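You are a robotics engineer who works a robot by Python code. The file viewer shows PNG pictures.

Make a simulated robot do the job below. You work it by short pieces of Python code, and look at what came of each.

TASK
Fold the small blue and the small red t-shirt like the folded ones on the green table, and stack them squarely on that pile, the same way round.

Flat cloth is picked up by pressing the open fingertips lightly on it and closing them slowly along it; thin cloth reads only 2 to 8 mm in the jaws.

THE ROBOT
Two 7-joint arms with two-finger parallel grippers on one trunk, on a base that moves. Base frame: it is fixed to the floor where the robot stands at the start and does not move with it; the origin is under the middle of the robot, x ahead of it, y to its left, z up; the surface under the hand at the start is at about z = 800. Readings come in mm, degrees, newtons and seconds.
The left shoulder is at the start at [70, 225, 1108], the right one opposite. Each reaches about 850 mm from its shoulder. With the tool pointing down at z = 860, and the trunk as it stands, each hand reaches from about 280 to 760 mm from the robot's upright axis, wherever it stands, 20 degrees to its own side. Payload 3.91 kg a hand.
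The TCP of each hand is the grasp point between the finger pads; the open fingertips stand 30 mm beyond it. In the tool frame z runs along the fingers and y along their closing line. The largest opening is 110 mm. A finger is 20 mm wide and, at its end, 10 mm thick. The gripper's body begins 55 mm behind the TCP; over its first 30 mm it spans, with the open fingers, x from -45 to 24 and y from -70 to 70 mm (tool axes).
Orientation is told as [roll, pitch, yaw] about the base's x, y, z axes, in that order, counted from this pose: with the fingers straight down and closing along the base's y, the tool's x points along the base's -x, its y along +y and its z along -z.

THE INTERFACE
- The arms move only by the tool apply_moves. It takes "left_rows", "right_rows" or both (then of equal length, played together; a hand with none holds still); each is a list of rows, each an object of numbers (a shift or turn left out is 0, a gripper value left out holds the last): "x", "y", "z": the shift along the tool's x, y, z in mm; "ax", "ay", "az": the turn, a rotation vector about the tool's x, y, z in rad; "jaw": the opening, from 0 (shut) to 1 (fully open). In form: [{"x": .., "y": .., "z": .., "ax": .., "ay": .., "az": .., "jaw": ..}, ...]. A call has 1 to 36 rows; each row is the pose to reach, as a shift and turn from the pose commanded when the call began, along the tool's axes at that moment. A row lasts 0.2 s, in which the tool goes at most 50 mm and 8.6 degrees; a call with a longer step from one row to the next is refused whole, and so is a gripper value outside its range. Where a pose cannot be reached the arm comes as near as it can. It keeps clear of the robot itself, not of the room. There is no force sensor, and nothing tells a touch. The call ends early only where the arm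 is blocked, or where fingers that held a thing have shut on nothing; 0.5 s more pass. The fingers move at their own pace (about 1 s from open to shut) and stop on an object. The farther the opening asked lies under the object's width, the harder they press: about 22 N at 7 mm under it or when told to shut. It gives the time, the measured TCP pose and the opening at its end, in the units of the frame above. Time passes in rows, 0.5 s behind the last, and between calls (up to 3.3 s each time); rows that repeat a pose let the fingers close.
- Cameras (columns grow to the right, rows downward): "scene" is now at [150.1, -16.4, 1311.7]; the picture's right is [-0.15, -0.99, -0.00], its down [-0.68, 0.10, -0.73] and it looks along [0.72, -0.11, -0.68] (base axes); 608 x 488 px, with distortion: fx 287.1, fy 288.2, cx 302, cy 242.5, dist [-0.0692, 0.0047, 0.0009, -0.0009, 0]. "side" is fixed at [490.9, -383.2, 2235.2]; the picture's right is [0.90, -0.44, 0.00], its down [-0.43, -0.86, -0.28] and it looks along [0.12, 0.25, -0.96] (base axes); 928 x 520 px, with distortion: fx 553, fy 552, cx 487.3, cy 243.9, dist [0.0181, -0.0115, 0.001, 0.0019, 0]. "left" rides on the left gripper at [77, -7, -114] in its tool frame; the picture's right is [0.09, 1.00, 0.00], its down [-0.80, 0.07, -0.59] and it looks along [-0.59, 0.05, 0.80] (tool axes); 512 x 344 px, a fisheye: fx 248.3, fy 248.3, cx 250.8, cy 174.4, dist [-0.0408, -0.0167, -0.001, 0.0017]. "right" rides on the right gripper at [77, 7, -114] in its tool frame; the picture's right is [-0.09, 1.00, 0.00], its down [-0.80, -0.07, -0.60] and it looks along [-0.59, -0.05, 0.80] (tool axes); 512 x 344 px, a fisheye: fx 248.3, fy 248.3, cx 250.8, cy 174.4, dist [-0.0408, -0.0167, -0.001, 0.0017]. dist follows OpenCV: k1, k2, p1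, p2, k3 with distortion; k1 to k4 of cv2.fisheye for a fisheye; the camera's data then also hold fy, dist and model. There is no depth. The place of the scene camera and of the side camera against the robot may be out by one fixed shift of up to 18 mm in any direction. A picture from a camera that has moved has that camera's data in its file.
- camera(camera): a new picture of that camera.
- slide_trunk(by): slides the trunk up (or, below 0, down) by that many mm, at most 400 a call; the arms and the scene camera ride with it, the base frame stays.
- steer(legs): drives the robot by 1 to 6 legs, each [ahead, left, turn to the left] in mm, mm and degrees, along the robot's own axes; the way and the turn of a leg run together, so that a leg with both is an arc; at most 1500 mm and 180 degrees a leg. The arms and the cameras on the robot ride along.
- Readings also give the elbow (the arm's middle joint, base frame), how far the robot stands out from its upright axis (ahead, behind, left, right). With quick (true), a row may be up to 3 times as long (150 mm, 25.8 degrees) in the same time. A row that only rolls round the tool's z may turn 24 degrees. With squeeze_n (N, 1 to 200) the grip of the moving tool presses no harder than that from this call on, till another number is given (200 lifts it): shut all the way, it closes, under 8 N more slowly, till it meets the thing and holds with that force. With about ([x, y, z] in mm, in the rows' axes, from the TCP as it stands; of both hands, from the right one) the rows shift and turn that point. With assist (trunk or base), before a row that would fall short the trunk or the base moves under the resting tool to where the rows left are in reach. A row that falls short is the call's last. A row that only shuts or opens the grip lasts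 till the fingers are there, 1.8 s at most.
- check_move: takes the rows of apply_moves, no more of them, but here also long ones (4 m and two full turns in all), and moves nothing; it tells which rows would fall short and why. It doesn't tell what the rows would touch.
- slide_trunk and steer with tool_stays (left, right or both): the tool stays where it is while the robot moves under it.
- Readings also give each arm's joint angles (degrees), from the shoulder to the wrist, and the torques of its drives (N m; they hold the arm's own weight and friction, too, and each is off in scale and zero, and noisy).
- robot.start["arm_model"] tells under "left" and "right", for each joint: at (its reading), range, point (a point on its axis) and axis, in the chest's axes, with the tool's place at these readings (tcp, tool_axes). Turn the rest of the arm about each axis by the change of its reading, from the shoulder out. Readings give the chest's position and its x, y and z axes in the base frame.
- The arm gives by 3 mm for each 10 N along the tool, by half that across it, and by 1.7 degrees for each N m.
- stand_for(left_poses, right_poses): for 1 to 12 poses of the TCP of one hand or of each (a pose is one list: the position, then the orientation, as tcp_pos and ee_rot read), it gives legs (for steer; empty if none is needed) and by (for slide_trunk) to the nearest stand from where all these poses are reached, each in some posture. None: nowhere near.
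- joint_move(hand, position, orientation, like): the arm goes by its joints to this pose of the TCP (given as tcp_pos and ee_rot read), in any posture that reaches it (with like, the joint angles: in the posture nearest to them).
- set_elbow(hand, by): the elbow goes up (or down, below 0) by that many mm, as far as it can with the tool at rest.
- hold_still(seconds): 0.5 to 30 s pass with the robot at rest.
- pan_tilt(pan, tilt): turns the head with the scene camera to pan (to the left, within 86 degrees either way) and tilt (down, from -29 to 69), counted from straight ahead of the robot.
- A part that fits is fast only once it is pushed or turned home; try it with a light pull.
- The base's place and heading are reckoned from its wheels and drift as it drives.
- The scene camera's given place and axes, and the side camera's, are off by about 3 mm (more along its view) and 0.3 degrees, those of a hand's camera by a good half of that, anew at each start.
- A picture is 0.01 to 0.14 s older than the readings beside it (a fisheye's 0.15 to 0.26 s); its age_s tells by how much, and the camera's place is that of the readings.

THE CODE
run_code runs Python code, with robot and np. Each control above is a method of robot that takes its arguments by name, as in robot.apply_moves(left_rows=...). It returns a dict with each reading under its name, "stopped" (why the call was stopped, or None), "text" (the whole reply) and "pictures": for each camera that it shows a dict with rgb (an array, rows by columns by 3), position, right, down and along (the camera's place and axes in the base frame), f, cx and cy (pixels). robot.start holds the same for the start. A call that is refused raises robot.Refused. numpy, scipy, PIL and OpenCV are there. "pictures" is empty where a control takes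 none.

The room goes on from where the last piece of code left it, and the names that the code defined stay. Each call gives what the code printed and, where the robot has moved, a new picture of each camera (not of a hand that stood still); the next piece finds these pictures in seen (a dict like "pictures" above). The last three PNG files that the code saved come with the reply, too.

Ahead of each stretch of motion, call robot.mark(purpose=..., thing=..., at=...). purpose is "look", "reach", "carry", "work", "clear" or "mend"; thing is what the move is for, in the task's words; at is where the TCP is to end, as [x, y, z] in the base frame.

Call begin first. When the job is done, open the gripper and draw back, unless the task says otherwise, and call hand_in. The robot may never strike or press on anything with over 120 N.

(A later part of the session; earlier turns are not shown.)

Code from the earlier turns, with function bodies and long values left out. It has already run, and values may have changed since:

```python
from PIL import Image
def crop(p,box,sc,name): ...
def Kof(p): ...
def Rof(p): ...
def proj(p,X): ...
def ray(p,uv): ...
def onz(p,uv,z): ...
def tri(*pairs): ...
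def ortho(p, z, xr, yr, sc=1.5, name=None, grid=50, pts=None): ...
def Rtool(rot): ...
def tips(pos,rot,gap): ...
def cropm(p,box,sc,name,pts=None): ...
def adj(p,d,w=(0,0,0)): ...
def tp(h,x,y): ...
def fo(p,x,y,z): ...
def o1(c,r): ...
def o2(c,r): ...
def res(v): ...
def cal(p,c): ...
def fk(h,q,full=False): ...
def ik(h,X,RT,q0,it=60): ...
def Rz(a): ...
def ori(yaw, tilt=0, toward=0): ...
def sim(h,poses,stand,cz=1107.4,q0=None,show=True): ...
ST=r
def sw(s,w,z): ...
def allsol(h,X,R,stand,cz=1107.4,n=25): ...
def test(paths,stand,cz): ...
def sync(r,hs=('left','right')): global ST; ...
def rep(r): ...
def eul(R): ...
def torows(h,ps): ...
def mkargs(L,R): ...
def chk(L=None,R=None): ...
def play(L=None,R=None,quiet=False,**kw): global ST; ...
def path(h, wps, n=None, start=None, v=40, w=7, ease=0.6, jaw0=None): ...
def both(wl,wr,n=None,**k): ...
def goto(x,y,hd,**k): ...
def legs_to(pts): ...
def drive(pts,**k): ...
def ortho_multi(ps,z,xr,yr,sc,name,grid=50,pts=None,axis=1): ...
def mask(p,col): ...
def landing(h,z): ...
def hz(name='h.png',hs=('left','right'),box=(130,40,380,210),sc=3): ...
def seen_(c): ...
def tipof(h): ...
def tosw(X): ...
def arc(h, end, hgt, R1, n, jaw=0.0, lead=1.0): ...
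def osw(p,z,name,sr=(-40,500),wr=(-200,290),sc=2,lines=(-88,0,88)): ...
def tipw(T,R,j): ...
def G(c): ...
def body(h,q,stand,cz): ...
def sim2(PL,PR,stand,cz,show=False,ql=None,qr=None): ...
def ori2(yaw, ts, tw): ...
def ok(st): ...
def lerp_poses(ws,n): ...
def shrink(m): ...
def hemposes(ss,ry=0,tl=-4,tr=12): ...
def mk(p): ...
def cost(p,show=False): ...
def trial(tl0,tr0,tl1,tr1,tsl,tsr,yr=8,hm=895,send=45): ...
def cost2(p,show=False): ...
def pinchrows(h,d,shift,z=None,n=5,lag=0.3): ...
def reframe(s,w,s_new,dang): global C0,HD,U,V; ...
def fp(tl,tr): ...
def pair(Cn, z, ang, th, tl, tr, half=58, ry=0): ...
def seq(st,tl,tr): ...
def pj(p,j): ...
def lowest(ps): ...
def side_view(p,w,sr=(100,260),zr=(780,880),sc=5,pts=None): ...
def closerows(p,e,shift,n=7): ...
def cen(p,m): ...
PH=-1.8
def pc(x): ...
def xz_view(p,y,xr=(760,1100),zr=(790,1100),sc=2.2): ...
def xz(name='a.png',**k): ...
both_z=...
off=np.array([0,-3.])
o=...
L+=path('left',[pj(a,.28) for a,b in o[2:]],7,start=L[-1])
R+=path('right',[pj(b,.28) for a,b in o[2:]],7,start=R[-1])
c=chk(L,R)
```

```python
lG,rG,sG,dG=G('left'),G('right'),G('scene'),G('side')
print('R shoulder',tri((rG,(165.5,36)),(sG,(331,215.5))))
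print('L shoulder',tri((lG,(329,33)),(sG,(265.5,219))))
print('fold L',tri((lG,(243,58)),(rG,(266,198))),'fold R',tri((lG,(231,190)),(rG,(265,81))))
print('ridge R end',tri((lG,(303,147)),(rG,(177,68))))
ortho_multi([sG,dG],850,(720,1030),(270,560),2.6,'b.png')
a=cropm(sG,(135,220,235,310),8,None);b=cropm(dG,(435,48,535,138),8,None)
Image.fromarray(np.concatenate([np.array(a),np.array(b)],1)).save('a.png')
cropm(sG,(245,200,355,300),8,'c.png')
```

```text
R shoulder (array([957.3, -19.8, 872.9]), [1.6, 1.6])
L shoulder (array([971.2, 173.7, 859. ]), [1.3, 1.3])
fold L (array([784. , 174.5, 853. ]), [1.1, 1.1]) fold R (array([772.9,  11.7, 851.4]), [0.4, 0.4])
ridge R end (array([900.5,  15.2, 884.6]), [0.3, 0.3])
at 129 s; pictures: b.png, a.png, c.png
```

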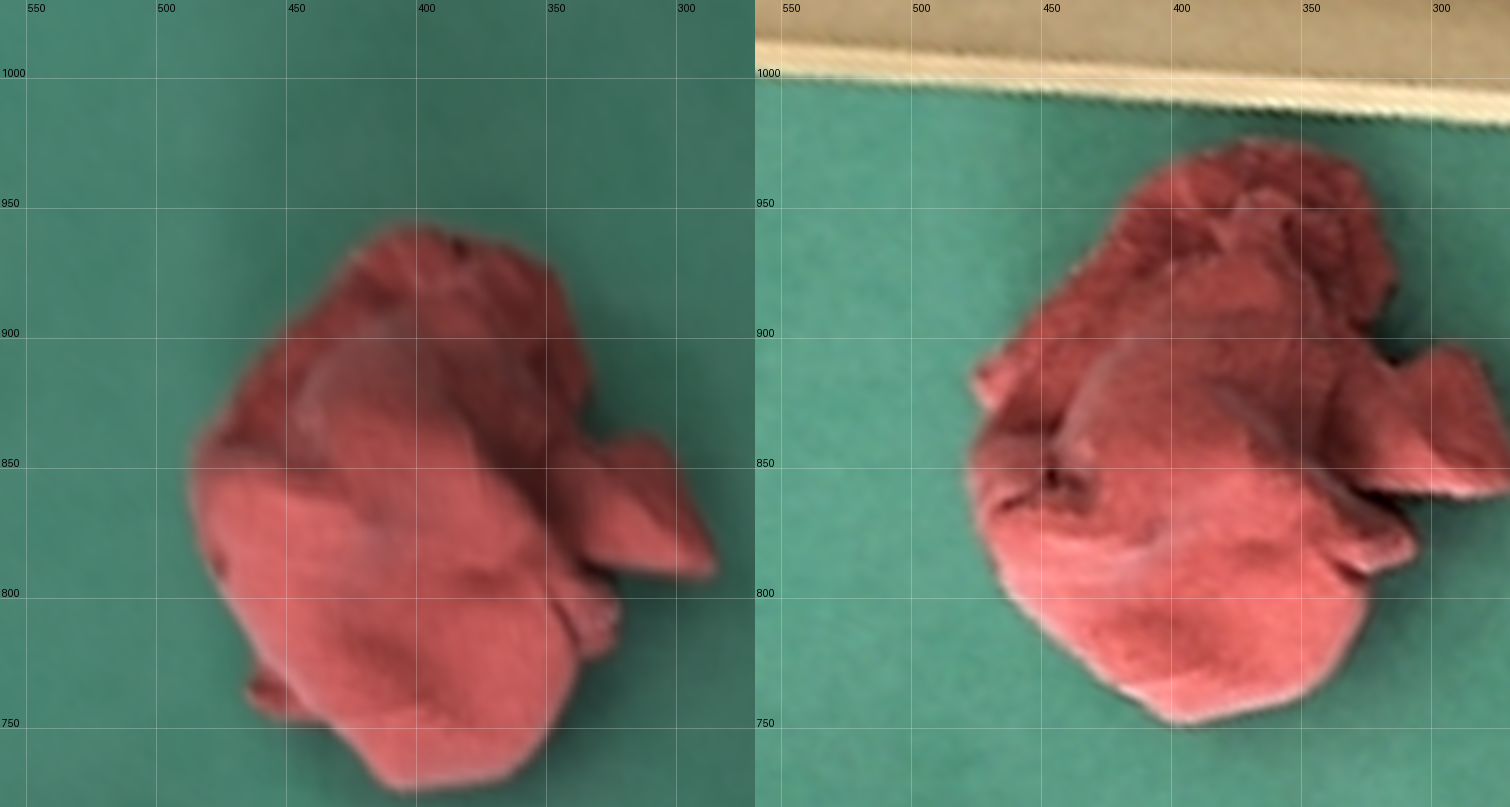

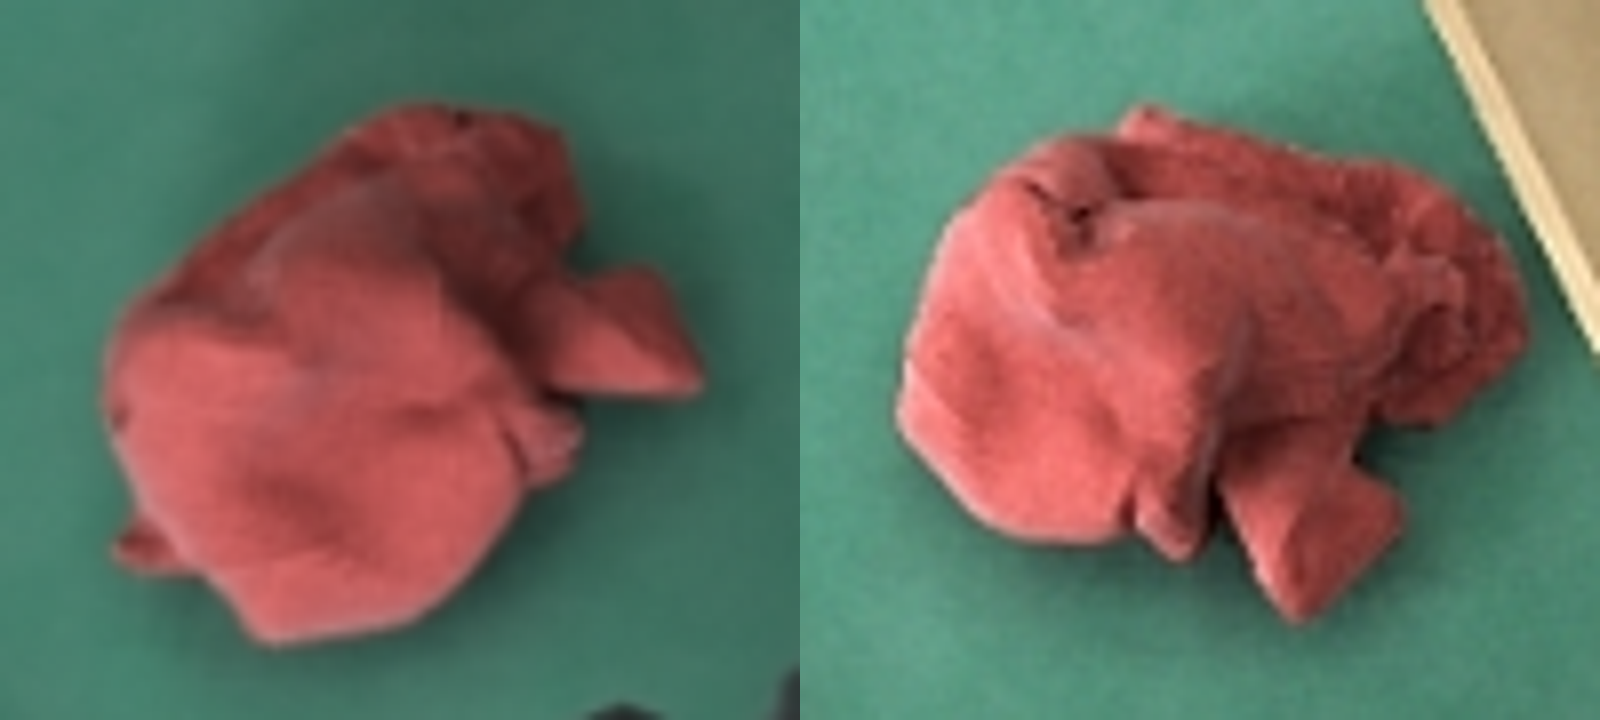

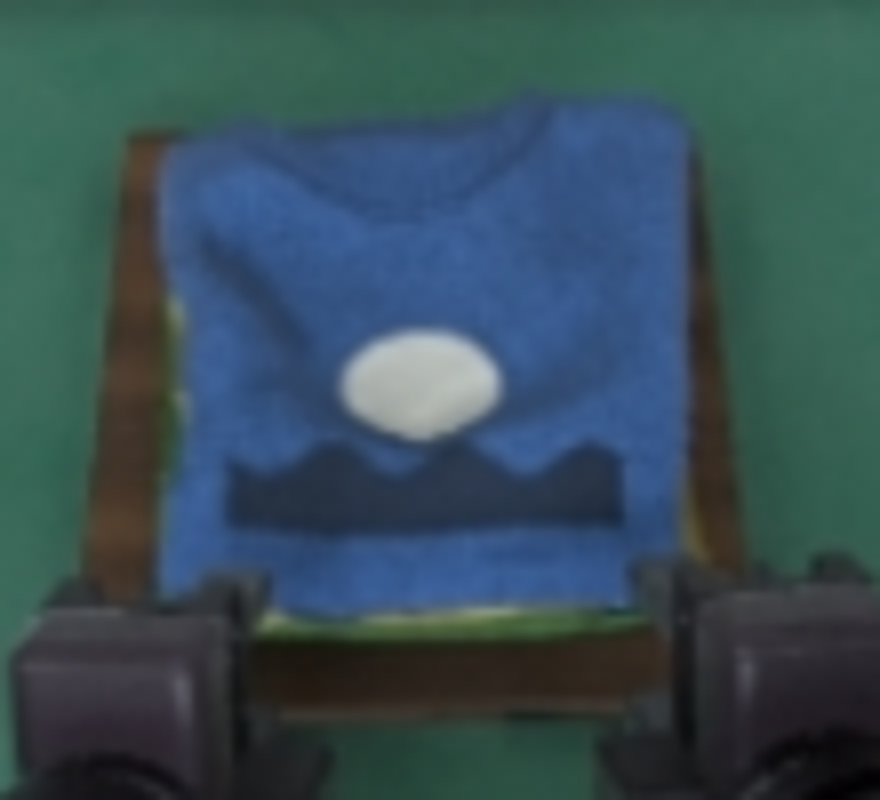

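```python
def hp(h,x,y,z,th,j=0.,tw=8,ang=90+PH):
    a,b=pair(np.array([x,y]),z,ang,th,-tw,tw,0);return pj(a if h=='left' else b,j)
wl=[hp('left',830,148,915,45,0),hp('left',912,147,895,40,0),hp('left',917,147,856,40,0)]
wr=[hp('right',825,22,915,45,0),hp('right',905,20,900,40,0),hp('right',910,20,856,40,0)]
L,R=both(wl,wr,v=30)
L2=path('left',[hp('left',905,150,915,40,0),hp('left',850,160,950,38,0)],6,start=L[-1]);R2=path('right',[hp('right',900,18,915,40,0),hp('right',840,10,950,38,0)],6,start=R[-1])
L=L+[L[-1]]+L2;R=R+[R[-1]]+R2
c=chk(L,R)
if 'fall short' not in c['text']:
    robot.mark(purpose='work',thing='the folded blue t-shirt, pat it flat',at=wl[-1][0].round().tolist())
    r=play(L,R)
    a=cropm(G('left'),(100,0,370,210),3,None);b=cropm(G('right'),(130,0,400,210),3,None)
    Image.fromarray(np.concatenate([np.array(a),np.array(b)],1)).save('a.png')
    ortho_multi([G('left'),G('right')],858,(720,1080),(-60,230),2,'b.png')
```

```text
every row is in reach
t 132.7 stopped None base [232.7, 118.3, -4.4] chest [236.6, 118.4, 1280.9]
left [831.8, 164.7, 973.2] [38.3, -6.3, -96.8] gap 0.0 d [-0.1 -0.  -0.2] q [42, 30, -46, 97, -58, -58, 17] el [517.0, 461.0, 1092.0]
right [821.4, 5.5, 973.6] [-38.6, -6.3, 93.1] gap 0.0 d [-0.2 -0.9  0.2] q [56, 34, -63, 96, -56, -48, 25] el [492.0, -278.0, 1141.0]
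EXTRA ["left joints allow a turn about the tool's z of: [250.0, -250.0]", "right joints allow a turn about the tool's z of: [270.0, -250.0]"]
at 133 s; pictures: scene, right, left, side, a.png, b.png
```

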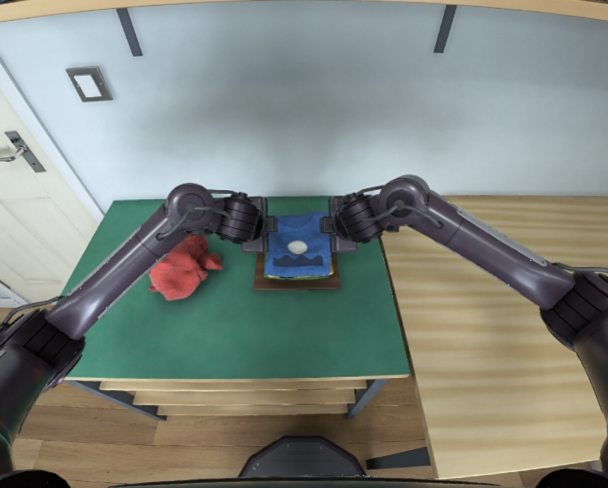

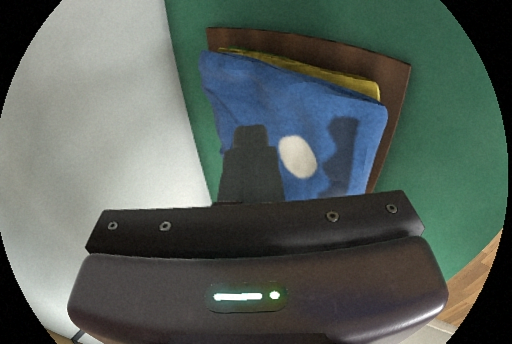

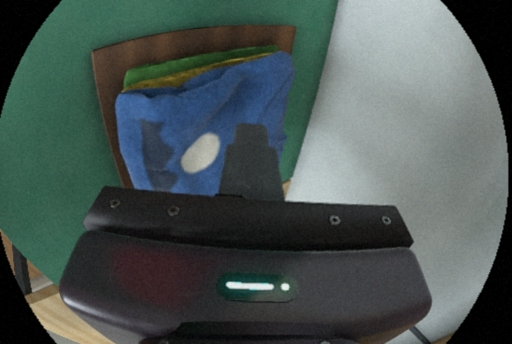

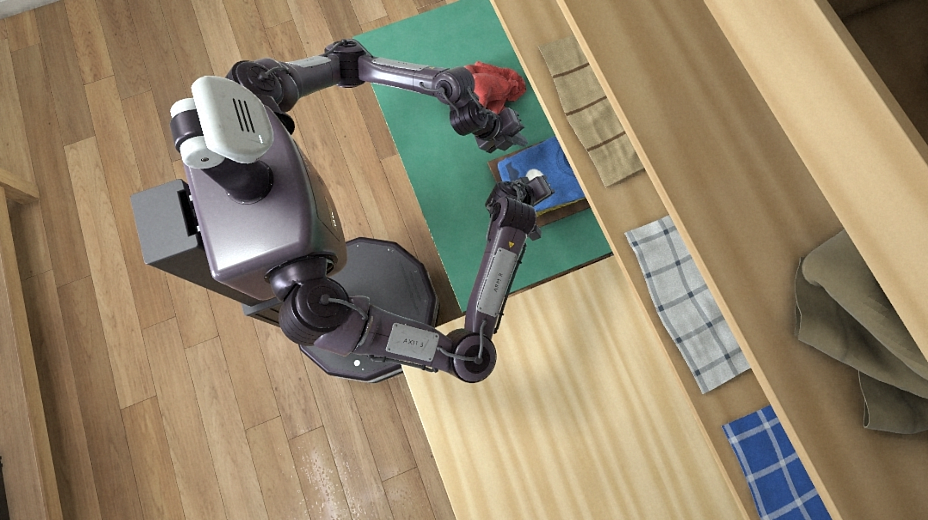

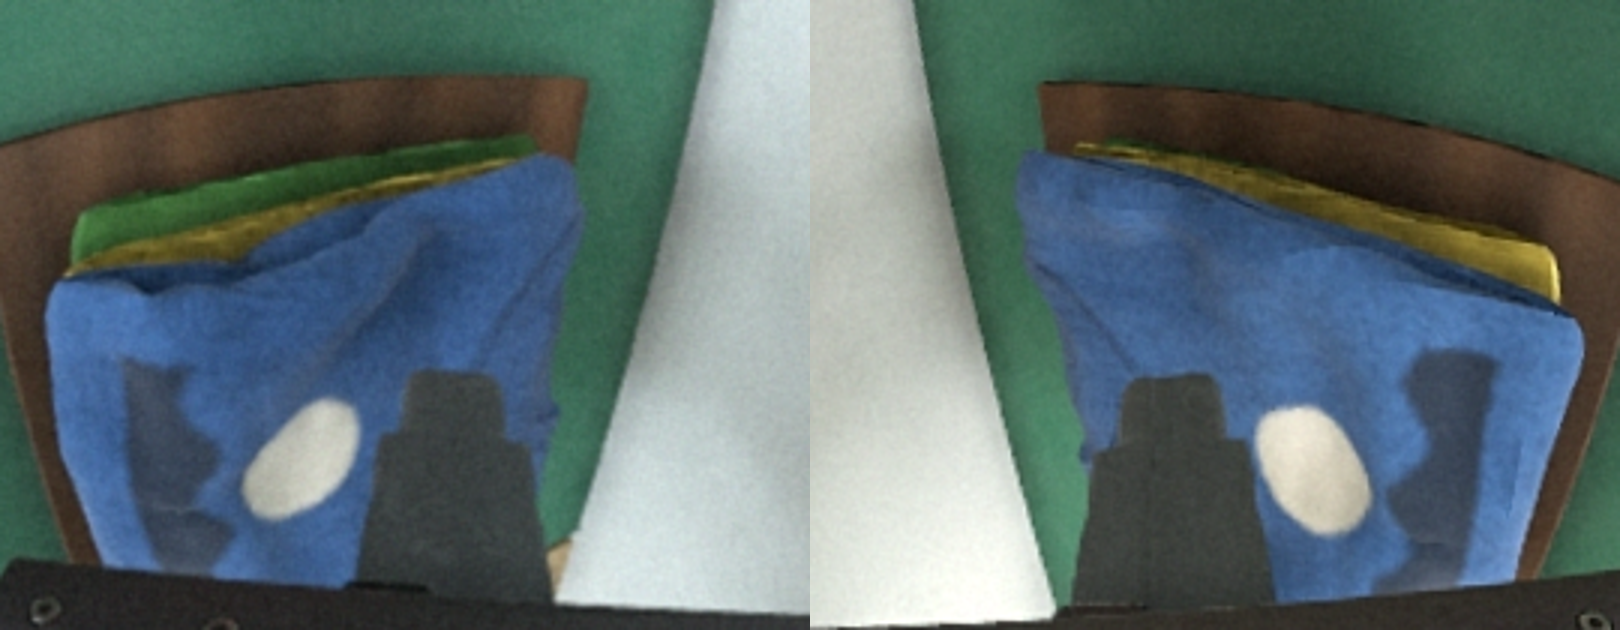

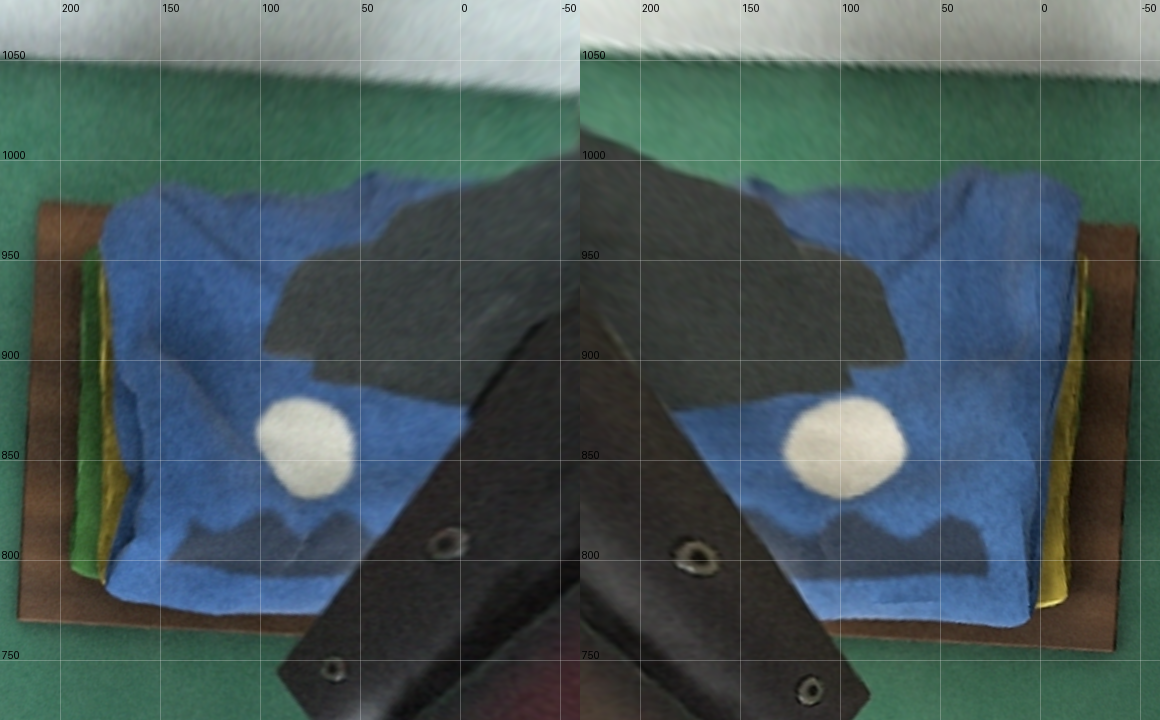

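```python
wl=[hp('left',815,250,965,25,.45,0),hp('left',820,320,950,15,.55,0)]
wr=[hp('right',740,-40,990,30,.3),hp('right',660,-90,1010,20,.5)]
L,R=both(wl,wr)
c=chk(L,R)
if 'fall short' not in c['text']:
    robot.mark(purpose='reach',thing='the small red t-shirt',at=[845,305,840])
    r=play(L,R)
    p=G('left');im=cropm(p,(100,0,420,210),4,None);Image.fromarray((255*(np.array(im)/255.)**.75).astype(np.uint8)).save('a.png')
```

```text
every row is in reach
t 135.0 stopped None base [232.7, 118.3, -4.4] chest [236.4, 118.5, 1281.7]
left [811.7, 319.7, 979.3] [15.0, 0.0, -91.7] gap 61.4 d [-0.5 -0.5  0.3] q [76, 48, -78, 90, -80, -20, 42] el [543.0, 531.0, 1234.0]
right [649.4, -94.6, 1037.6] [-20.2, -7.7, 90.9] gap 55.4 d [-0.3 -0.7 -0.3] q [79, 63, -76, 129, -79, -15, 60] el [418.0, -379.0, 1258.0]
EXTRA ["left joints allow a turn about the tool's z of: [220.0, -130.0]", "right joints allow a turn about the tool's z of: [110.0, -230.0]"]
at 135 s; pictures: scene, right, left, side, a.png
```

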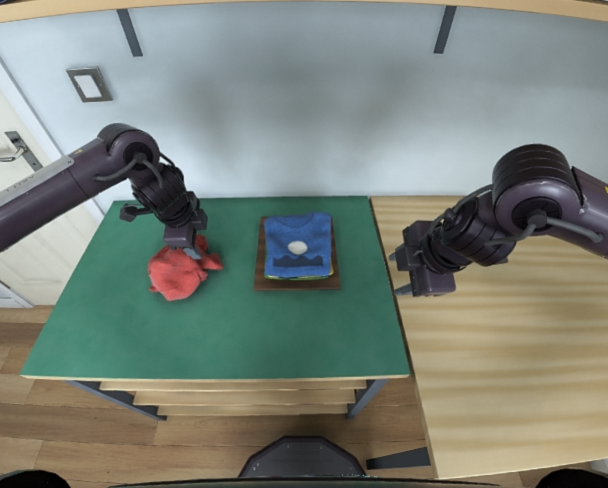

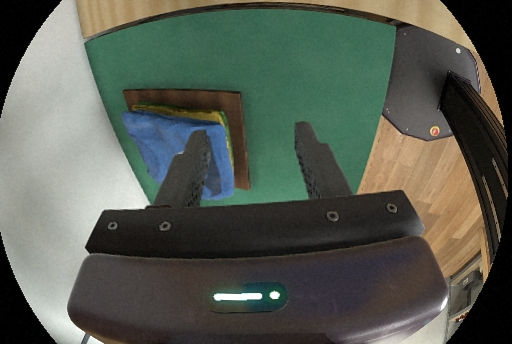

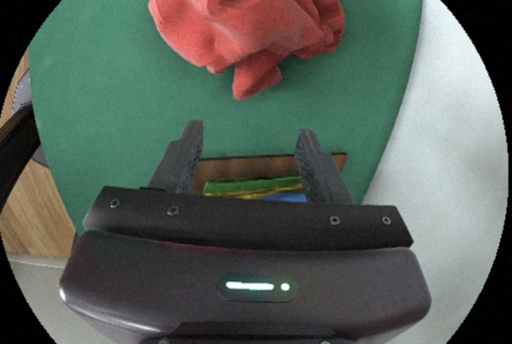

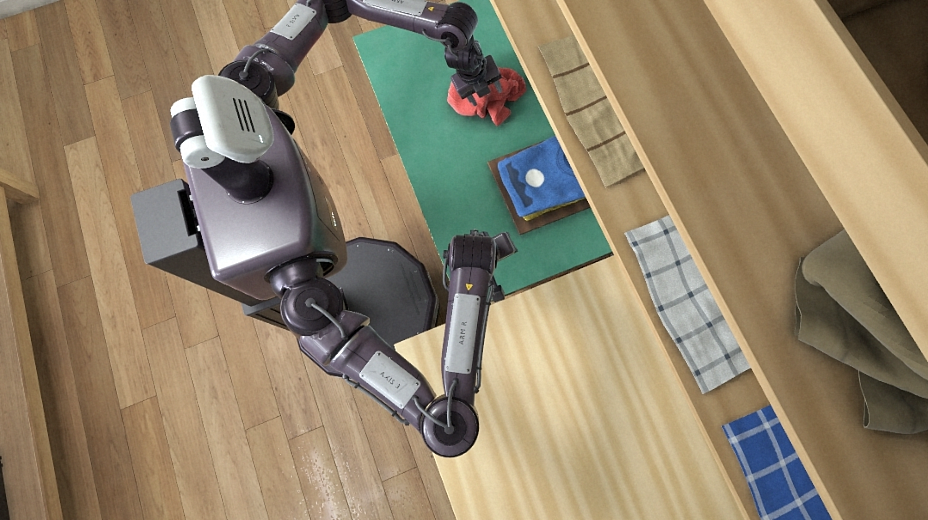

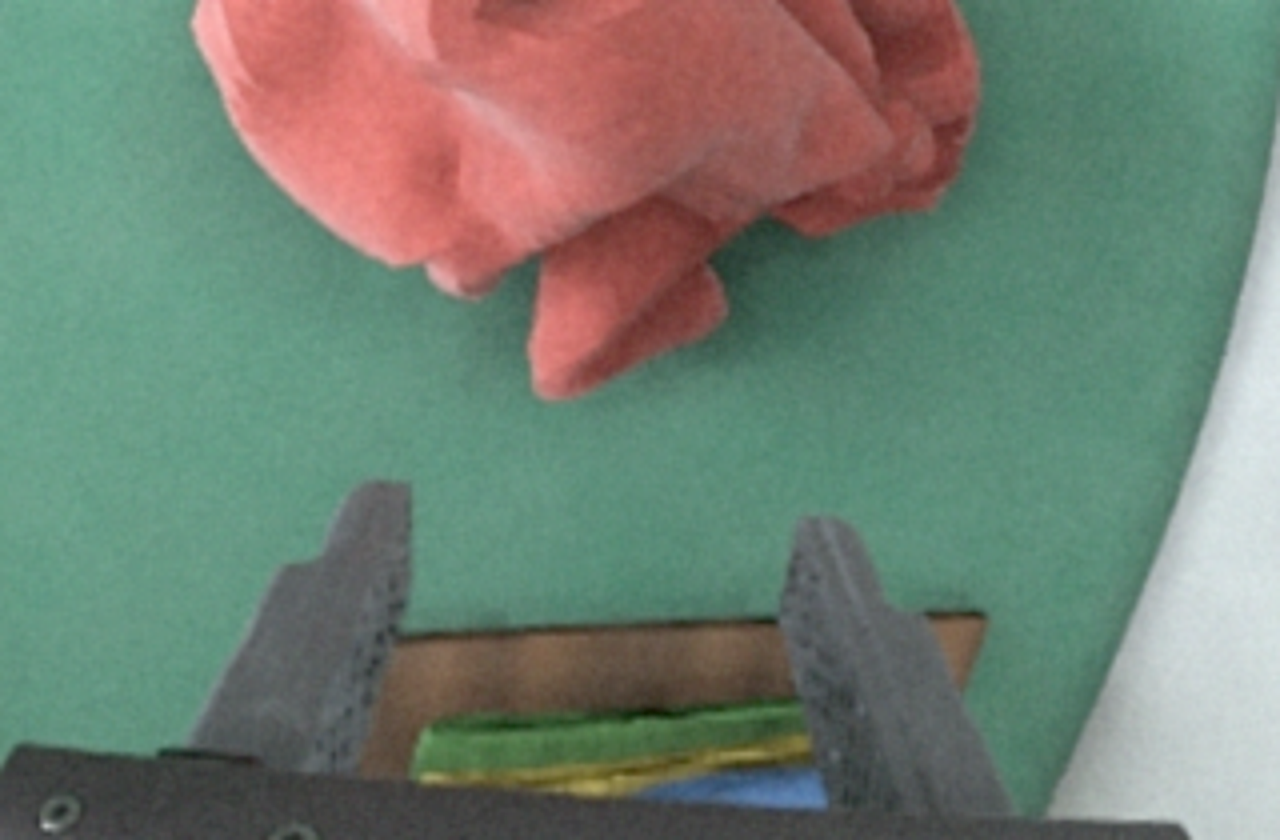

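```python
lH=G('left');sH=G('scene')
print('tip',tri((lH,(238,99)),(sG,(223,268.5))))
print('far corner',tri((lH,(281,77)),(sG,(217,253.5))))
print('small lobe',tri((lH,(217,73)),(sG,(207,275))))
print('near',tri((lH,(148,6)),(sG,(168,300))))
ortho_multi([lH,sG],810,(760,1000),(240,440),3.5,'b.png')
print(onz(sG,[(411,374),(21,376)],800).round())
```

```text
tip (array([842.8, 294.9, 804.8]), [1.5, 1.5])
far corner (array([901. , 320.7, 797.5]), [0.3, 0.3])
small lobe (array([815. , 332.5, 817.9]), [1.2, 1.2])
near (array([740.8, 417.7, 826.5]), [2.4, 2.4])
[[ 528. -144.  800.]
 [ 574.  747.  800.]]
at 135 s; pictures: b.png
```

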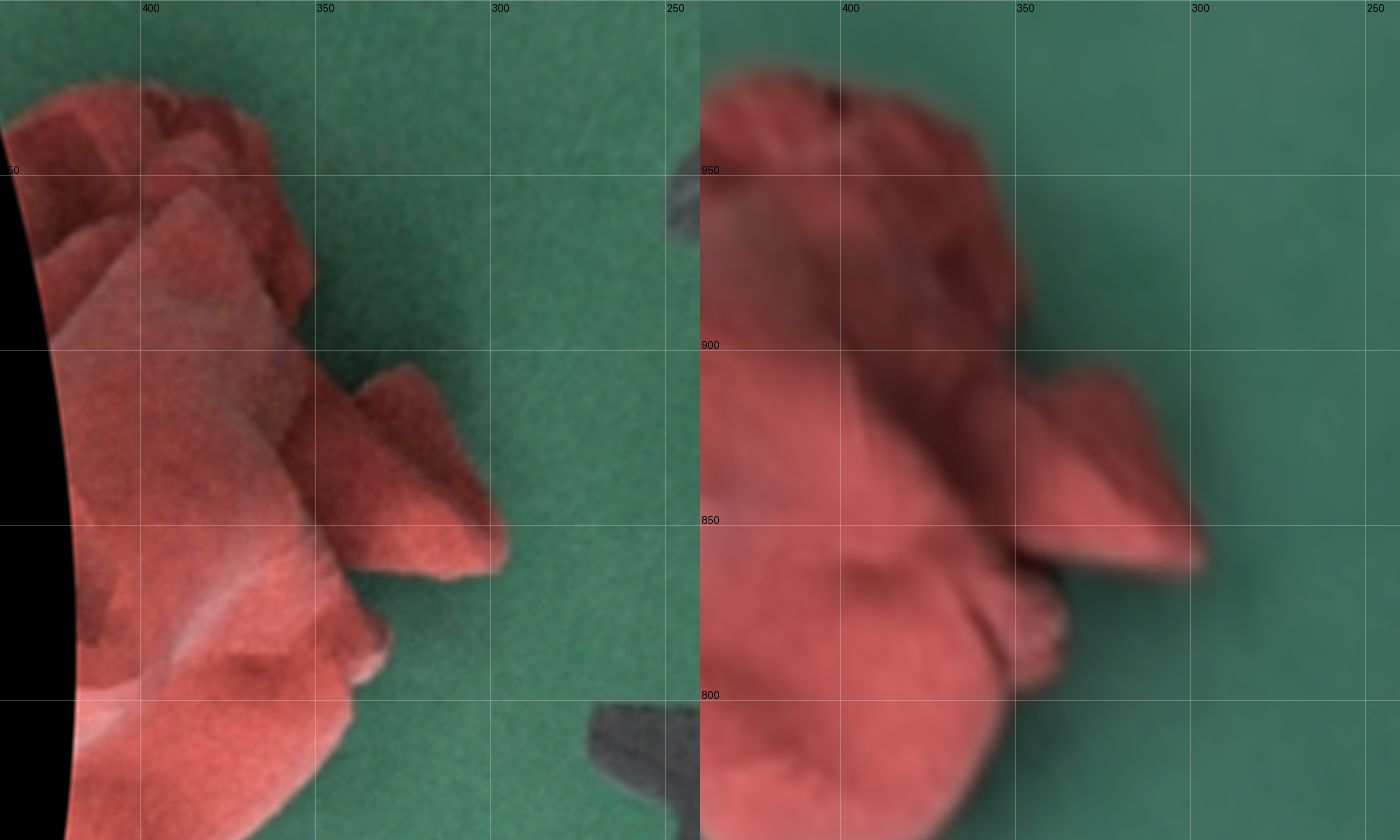

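```python
Rg=ori(-112,9,-22)
wl=[tipw([858,318,880],Rg,.75),tipw([864,317,811],Rg,.75)]
L=path('left',wl);print(lowest(L))
e3=np.array([-np.cos(np.radians(22)),np.sin(np.radians(22)),0])*np.cos(np.radians(9))+[0,0,-np.sin(np.radians(9))]
L2=[(X+[0,0,-4.5*(1-jj/.75)],Rr,jj) for X,Rr,jj in closerows(L[-1],e3,0,n=6)]
print(lowest(L2))
c=chk(L+L2)
if 'fall short' not in c['text']:
    robot.mark(purpose='reach',thing='the small red t-shirt',at=L[-1][0].round().tolist())
    r=play(L+L2);hz(hs=('left',),sc=4)
```

```text
[np.float64(932.2), np.float64(915.7), np.float64(889.9), np.float64(859.2), np.float64(825.8), np.float64(803.0)]
[np.float64(803.3), np.float64(803.6), np.float64(803.9), np.float64(804.2), np.float64(804.6), np.float64(804.9), np.float64(804.9), np.float64(804.9)]
every row is in reach
t 140.8 stopped None base [232.7, 118.3, -4.4] chest [236.7, 118.2, 1281.2]
left [859.7, 318.1, 836.3] [8.9, 0.0, -112.1] gap 4.0 d [ 0.1 -0.7  0.2] q [72, 32, -93, 56, -62, -7, 5] el [579.0, 460.0, 1196.0]
right [649.3, -94.8, 1038.1] [-20.2, -7.7, 90.9] gap 55.4 d [-0.4 -0.9  0.2] q [79, 63, -76, 129, -80, -15, 60] el [418.0, -379.0, 1257.0]
EXTRA ["left joints allow a turn about the tool's z of: [210.0, -360.0]"]
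at 141 s; pictures: scene, left, side, h.png
```

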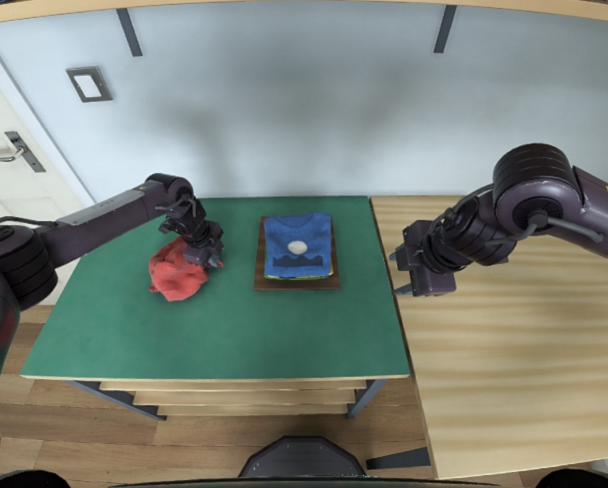

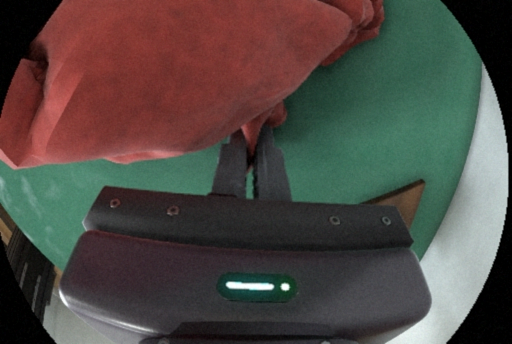

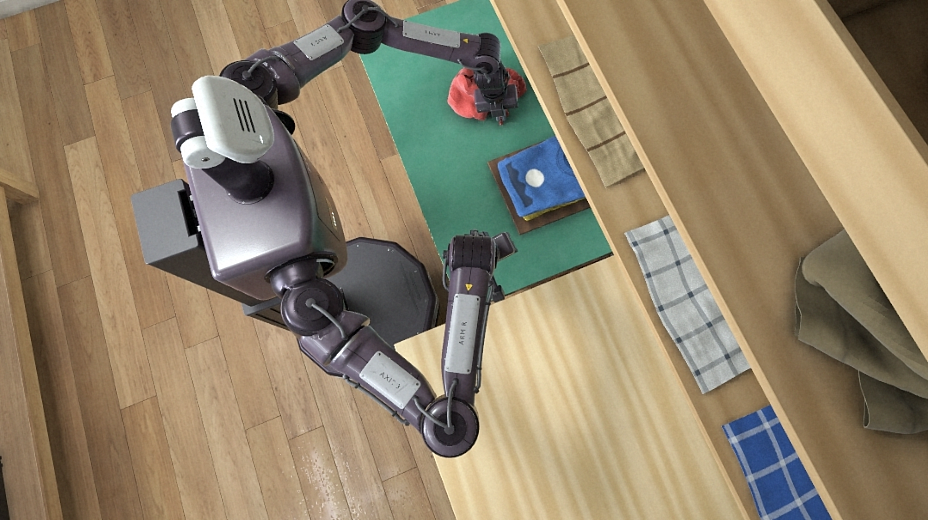

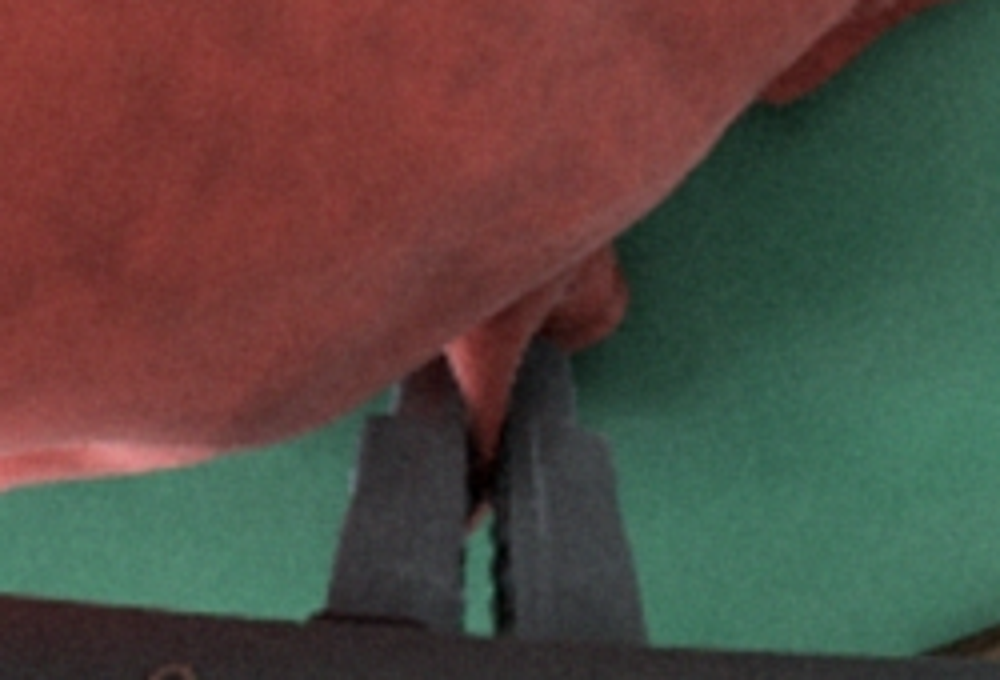

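```python
wl=[tipw([850,345,950],ori(-112,20,-22),0),tipw([770,350,1120],ori(-115,45,-25),0),tipw([700,320,1270],ori(-120,65,-30),0),tipw([690,290,1370],ori(-125,75,-35),0)]
L=path('left',wl,v=42)
q=ST['left_joint angles']
for p in L[::3]+[L[-1]]:
    q,e=sim('left',[p[:2]],ST['robot x, y, heading'],1281,q,False);B=body('left',q,ST['robot x, y, heading'],1281)
    hi=B[B[:,2]+B[:,3]>1380];print(q.round(),e,(hi[:,0]+hi[:,3]).max().round() if len(hi) else None)
c=chk(L)
if 'fall short' not in c['text']:
    robot.mark(purpose='work',thing='the small red t-shirt, lift it to hang open',at=L[-1][0].round().tolist())
    r=play(L)
```

```text
[ 72.  34. -93.  59. -62.  -7.   5.] [(np.float64(2.0495186137532011e-13), np.float64(1.0965880253587312e-14))] None
[ 79.  47. -91.  77. -63.  -9.  11.] [(np.float64(2.604892696897332e-13), np.float64(3.241346256927914e-14))] None
[ 86.  65. -87. 102. -62. -10.  15.] [(np.float64(2.9673135796061134e-13), np.float64(3.552122156075229e-14))] None
[ 90.  88. -78. 129. -56.  -8.  18.] [(np.float64(2.3437142008433856e-13), np.float64(2.875021241500443e-14))] 637.0
[ 99. 104. -69. 143. -51.   2.  25.] [(np.float64(2.0495186137532011e-13), np.float64(7.47533055571799e-14))] 595.0
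[106. 102. -61. 143. -50.   9.  31.] [(np.float64(1.5106345774618504e-13), np.float64(1.615601419306241e-14))] 647.0
[107.  99. -58. 141. -50.  10.  33.] [(np.float64(2.0691316789454157e-13), np.float64(2.2956379953429555e-14))] 698.0
every row is in reach
t 146.3 stopped None base [232.7, 118.3, -4.4] chest [234.7, 119.1, 1280.8]
left [665.1, 307.2, 1377.9] [75.1, -0.1, -125.1] gap 4.0 d [-1.2  0.6  0.1] q [161, 98, -107, 141, -58, 8, 32] el [337.0, 637.0, 1257.0]
right [649.2, -94.1, 1038.3] [-20.2, -7.6, 90.9] gap 55.4 d [-0.5 -0.2  0.4] q [79, 62, -76, 129, -80, -15, 60] el [419.0, -378.0, 1257.0]
EXTRA ["left joints allow a turn about the tool's z of: [200.0, -140.0]"]
at 147 s; pictures: scene, left, side
```

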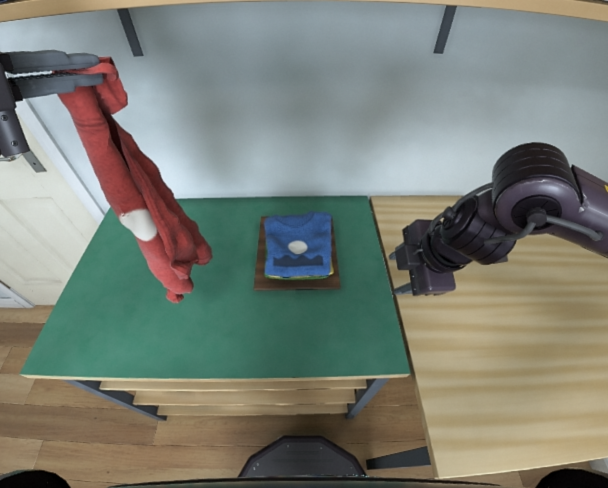

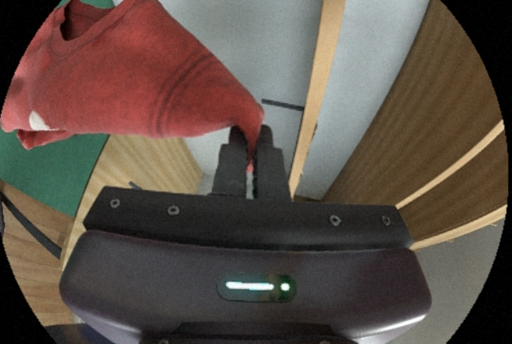

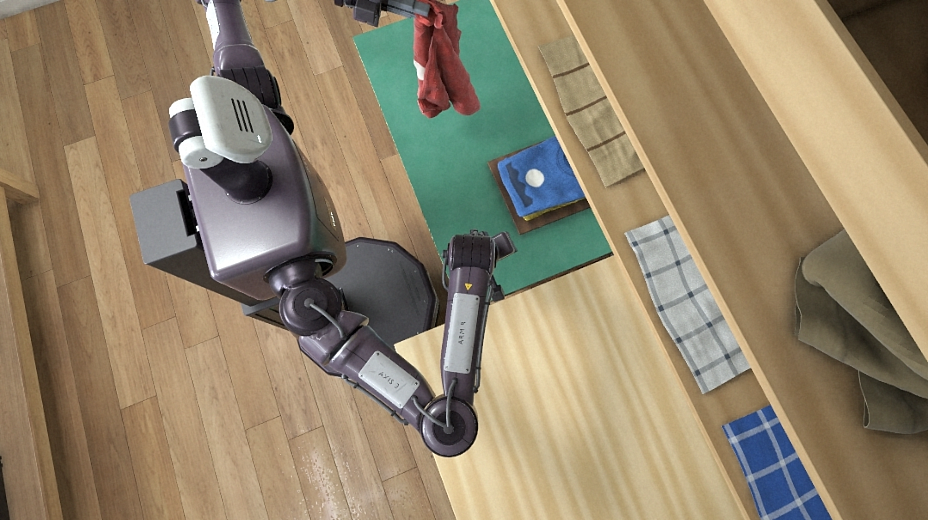

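```python
def br(im,g=.75): return Image.fromarray((255*(np.array(im)/255.)**g).astype(np.uint8))
sI,lI,dI=G('scene'),G('left'),G('side')
br(cropm(sI,(40,40,240,320),4,None)).save('a.png')
br(cropm(lI,(0,0,290,180),5,None)).save('b.png')
br(cropm(dI,(390,0,510,130),7,None)).save('c.png')
```

```text
at 149 s; pictures: a.png, b.png, c.png
```

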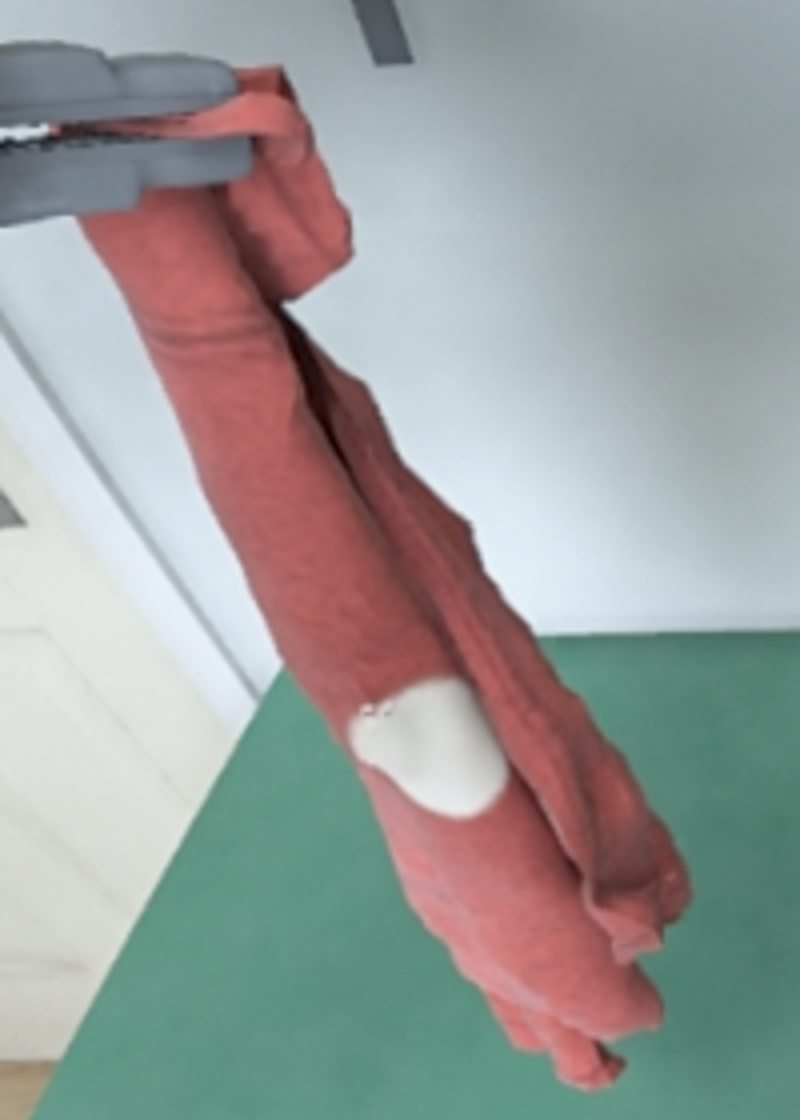

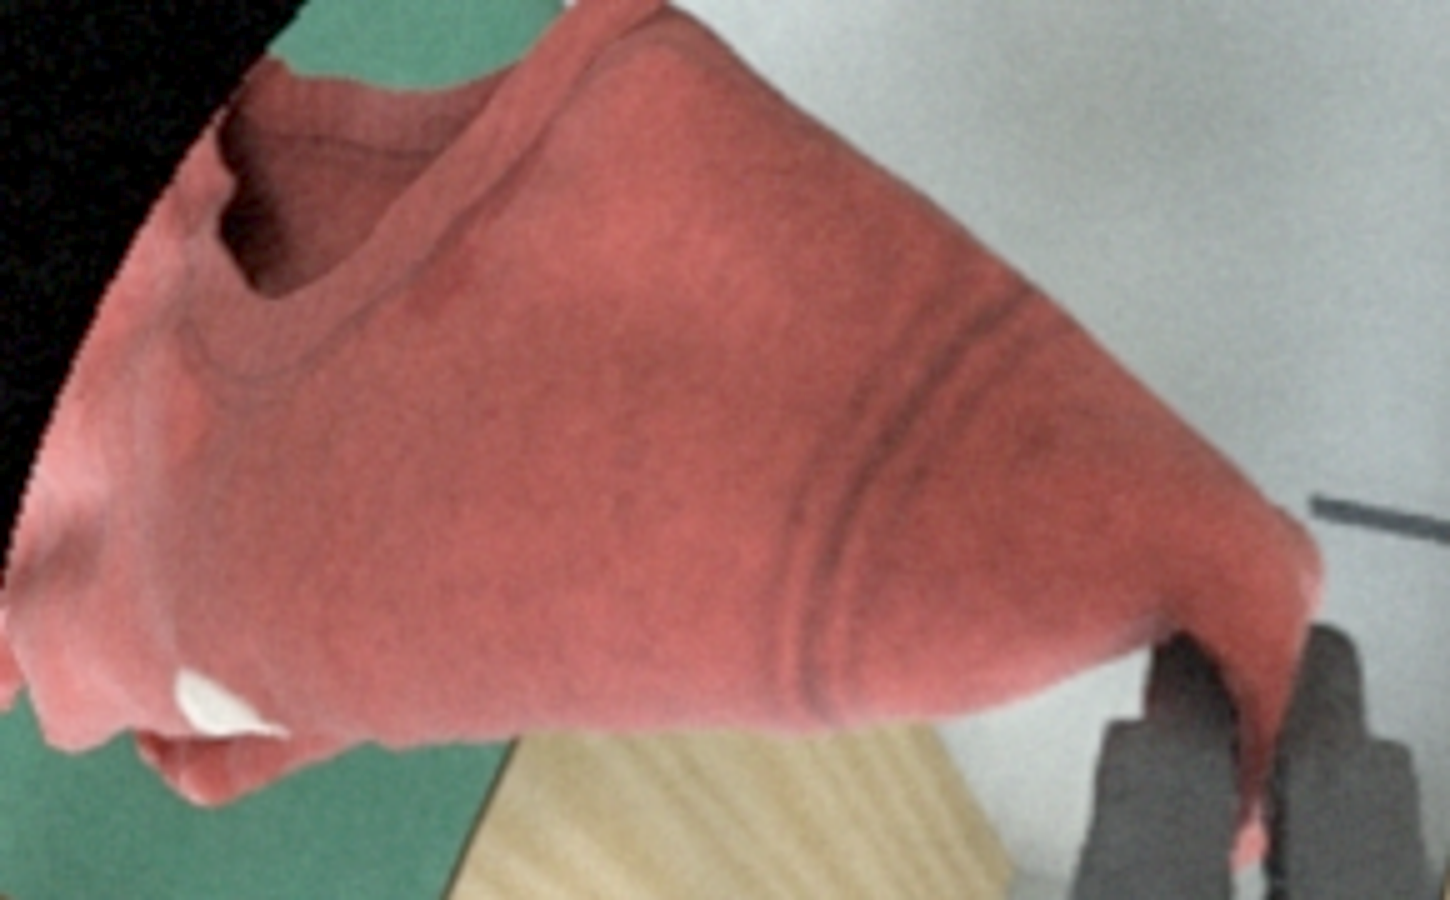

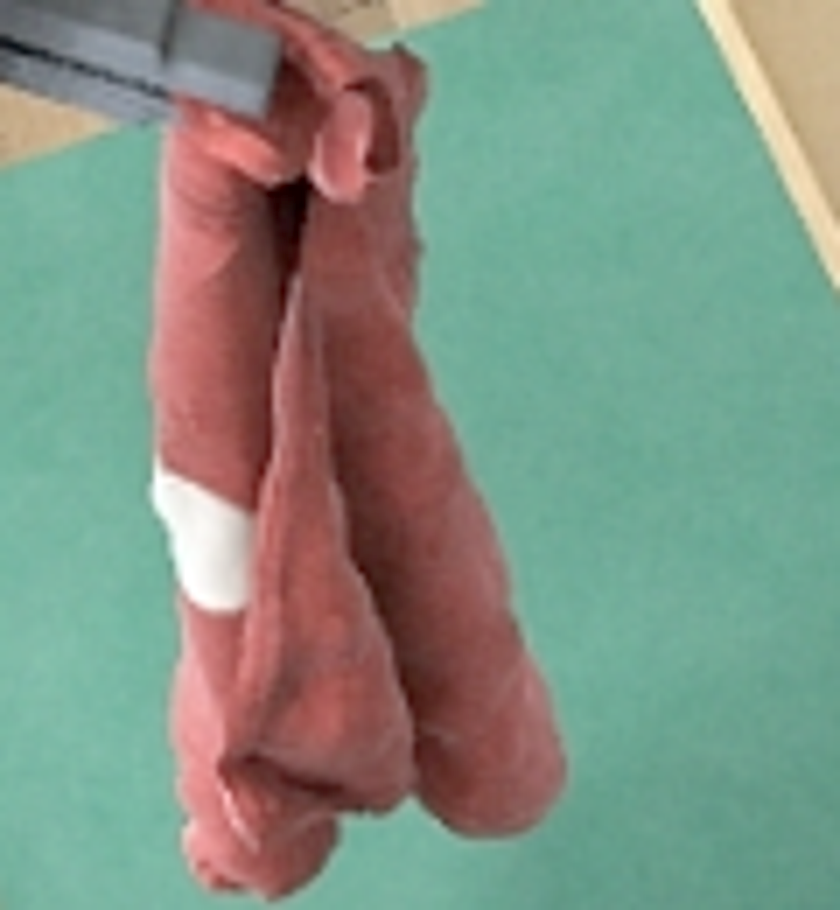

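```python
dI2=adj(dI,(-5,10,0))
print('hem corner',tri((sI,(197,279.5)),(dI2,(425,120))))
print('hem corner 2',tri((sI,(187,262)),(dI2,(421.5,109))))
print('lowest',tri((sI,(176,302)),(dI2,(425,127))))
print('lobe',tri((sI,(212,260)),(dI2,(449,111))),tri((sI,(205,291)),(dI2,(438,121))))
print('print',tri((sI,(148,226)),(dI2,(420,78))))
sJ=G('scene');br(cropm(sJ,(130,200,230,315),9,None)).save('a.png')
```

```text
hem corner (array([ 639.2,  264.2, 1062.5]), [0.4, 0.4])
hem corner 2 (array([ 636.6,  264. , 1115.5]), [0.3, 0.3])
lowest (array([647.1, 317.5, 965.3]), [16.8, 16.8])
lobe (array([ 700.1,  260.9, 1041.7]), [9.8, 9.8]) (array([675.9, 287. , 972.6]), [8.1, 8.1])
print (array([ 656.9,  302.1, 1175.8]), [2.0, 2.0])
at 149 s; pictures: a.png
```

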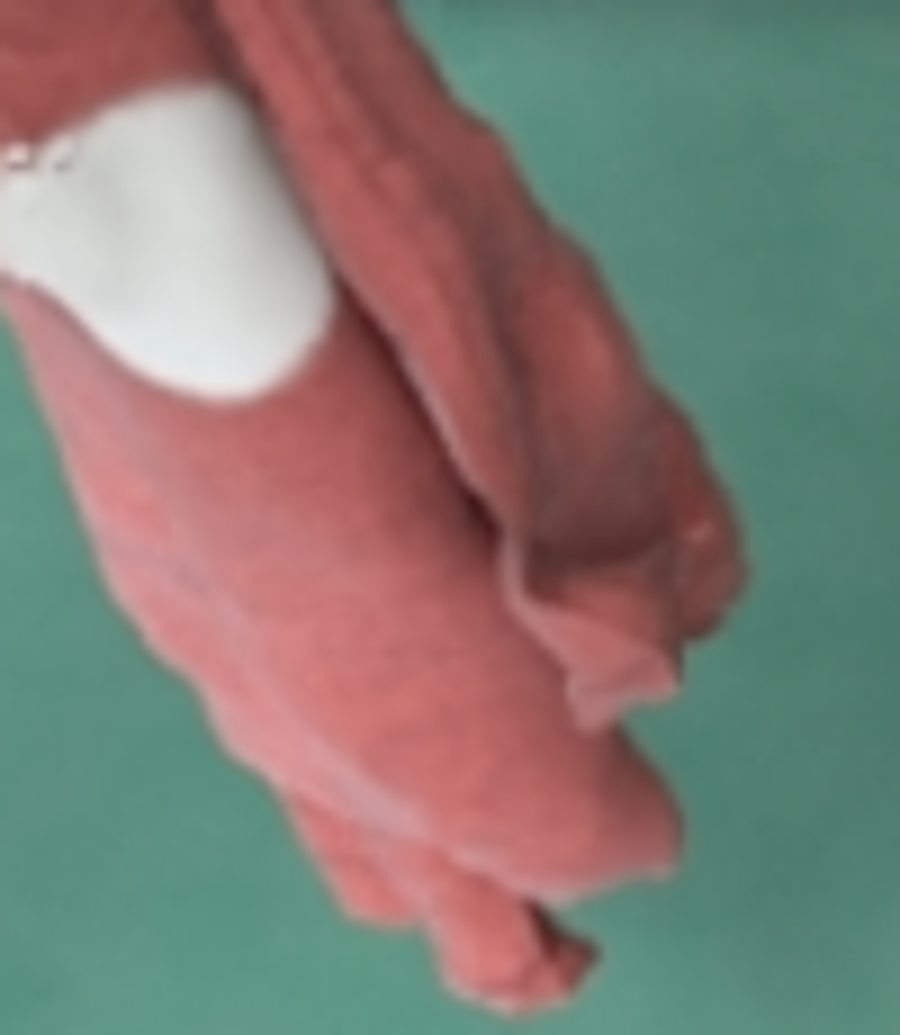

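```python
robot.mark(purpose='carry',thing='the small red t-shirt, to the folding table',at=[540,-320,1378])
r=drive([(120,80,-6),(35,-100,-6),(45,-345,-5),(110,-500,-4)])
sJ=G('scene');br(cropm(sJ,(40,40,260,330),4,None)).save('a.png')
```

```text
t 154.9 stopped None base [116.3, -491.4, -3.5] chest [118.6, -492.4, 1280.8]
left [547.9, -300.1, 1377.4] [75.0, -0.1, -124.5] gap 4.0 d [0. 0. 0.] q [161, 98, -107, 141, -58, 8, 32] el [216.0, 27.0, 1257.0]
right [535.2, -701.3, 1037.7] [-20.1, -7.6, 91.5] gap 55.4 d [0. 0. 0.] q [79, 62, -76, 129, -80, -15, 60] el [308.0, -987.0, 1257.0]
at 155 s; pictures: scene, right, left, side, a.png
```

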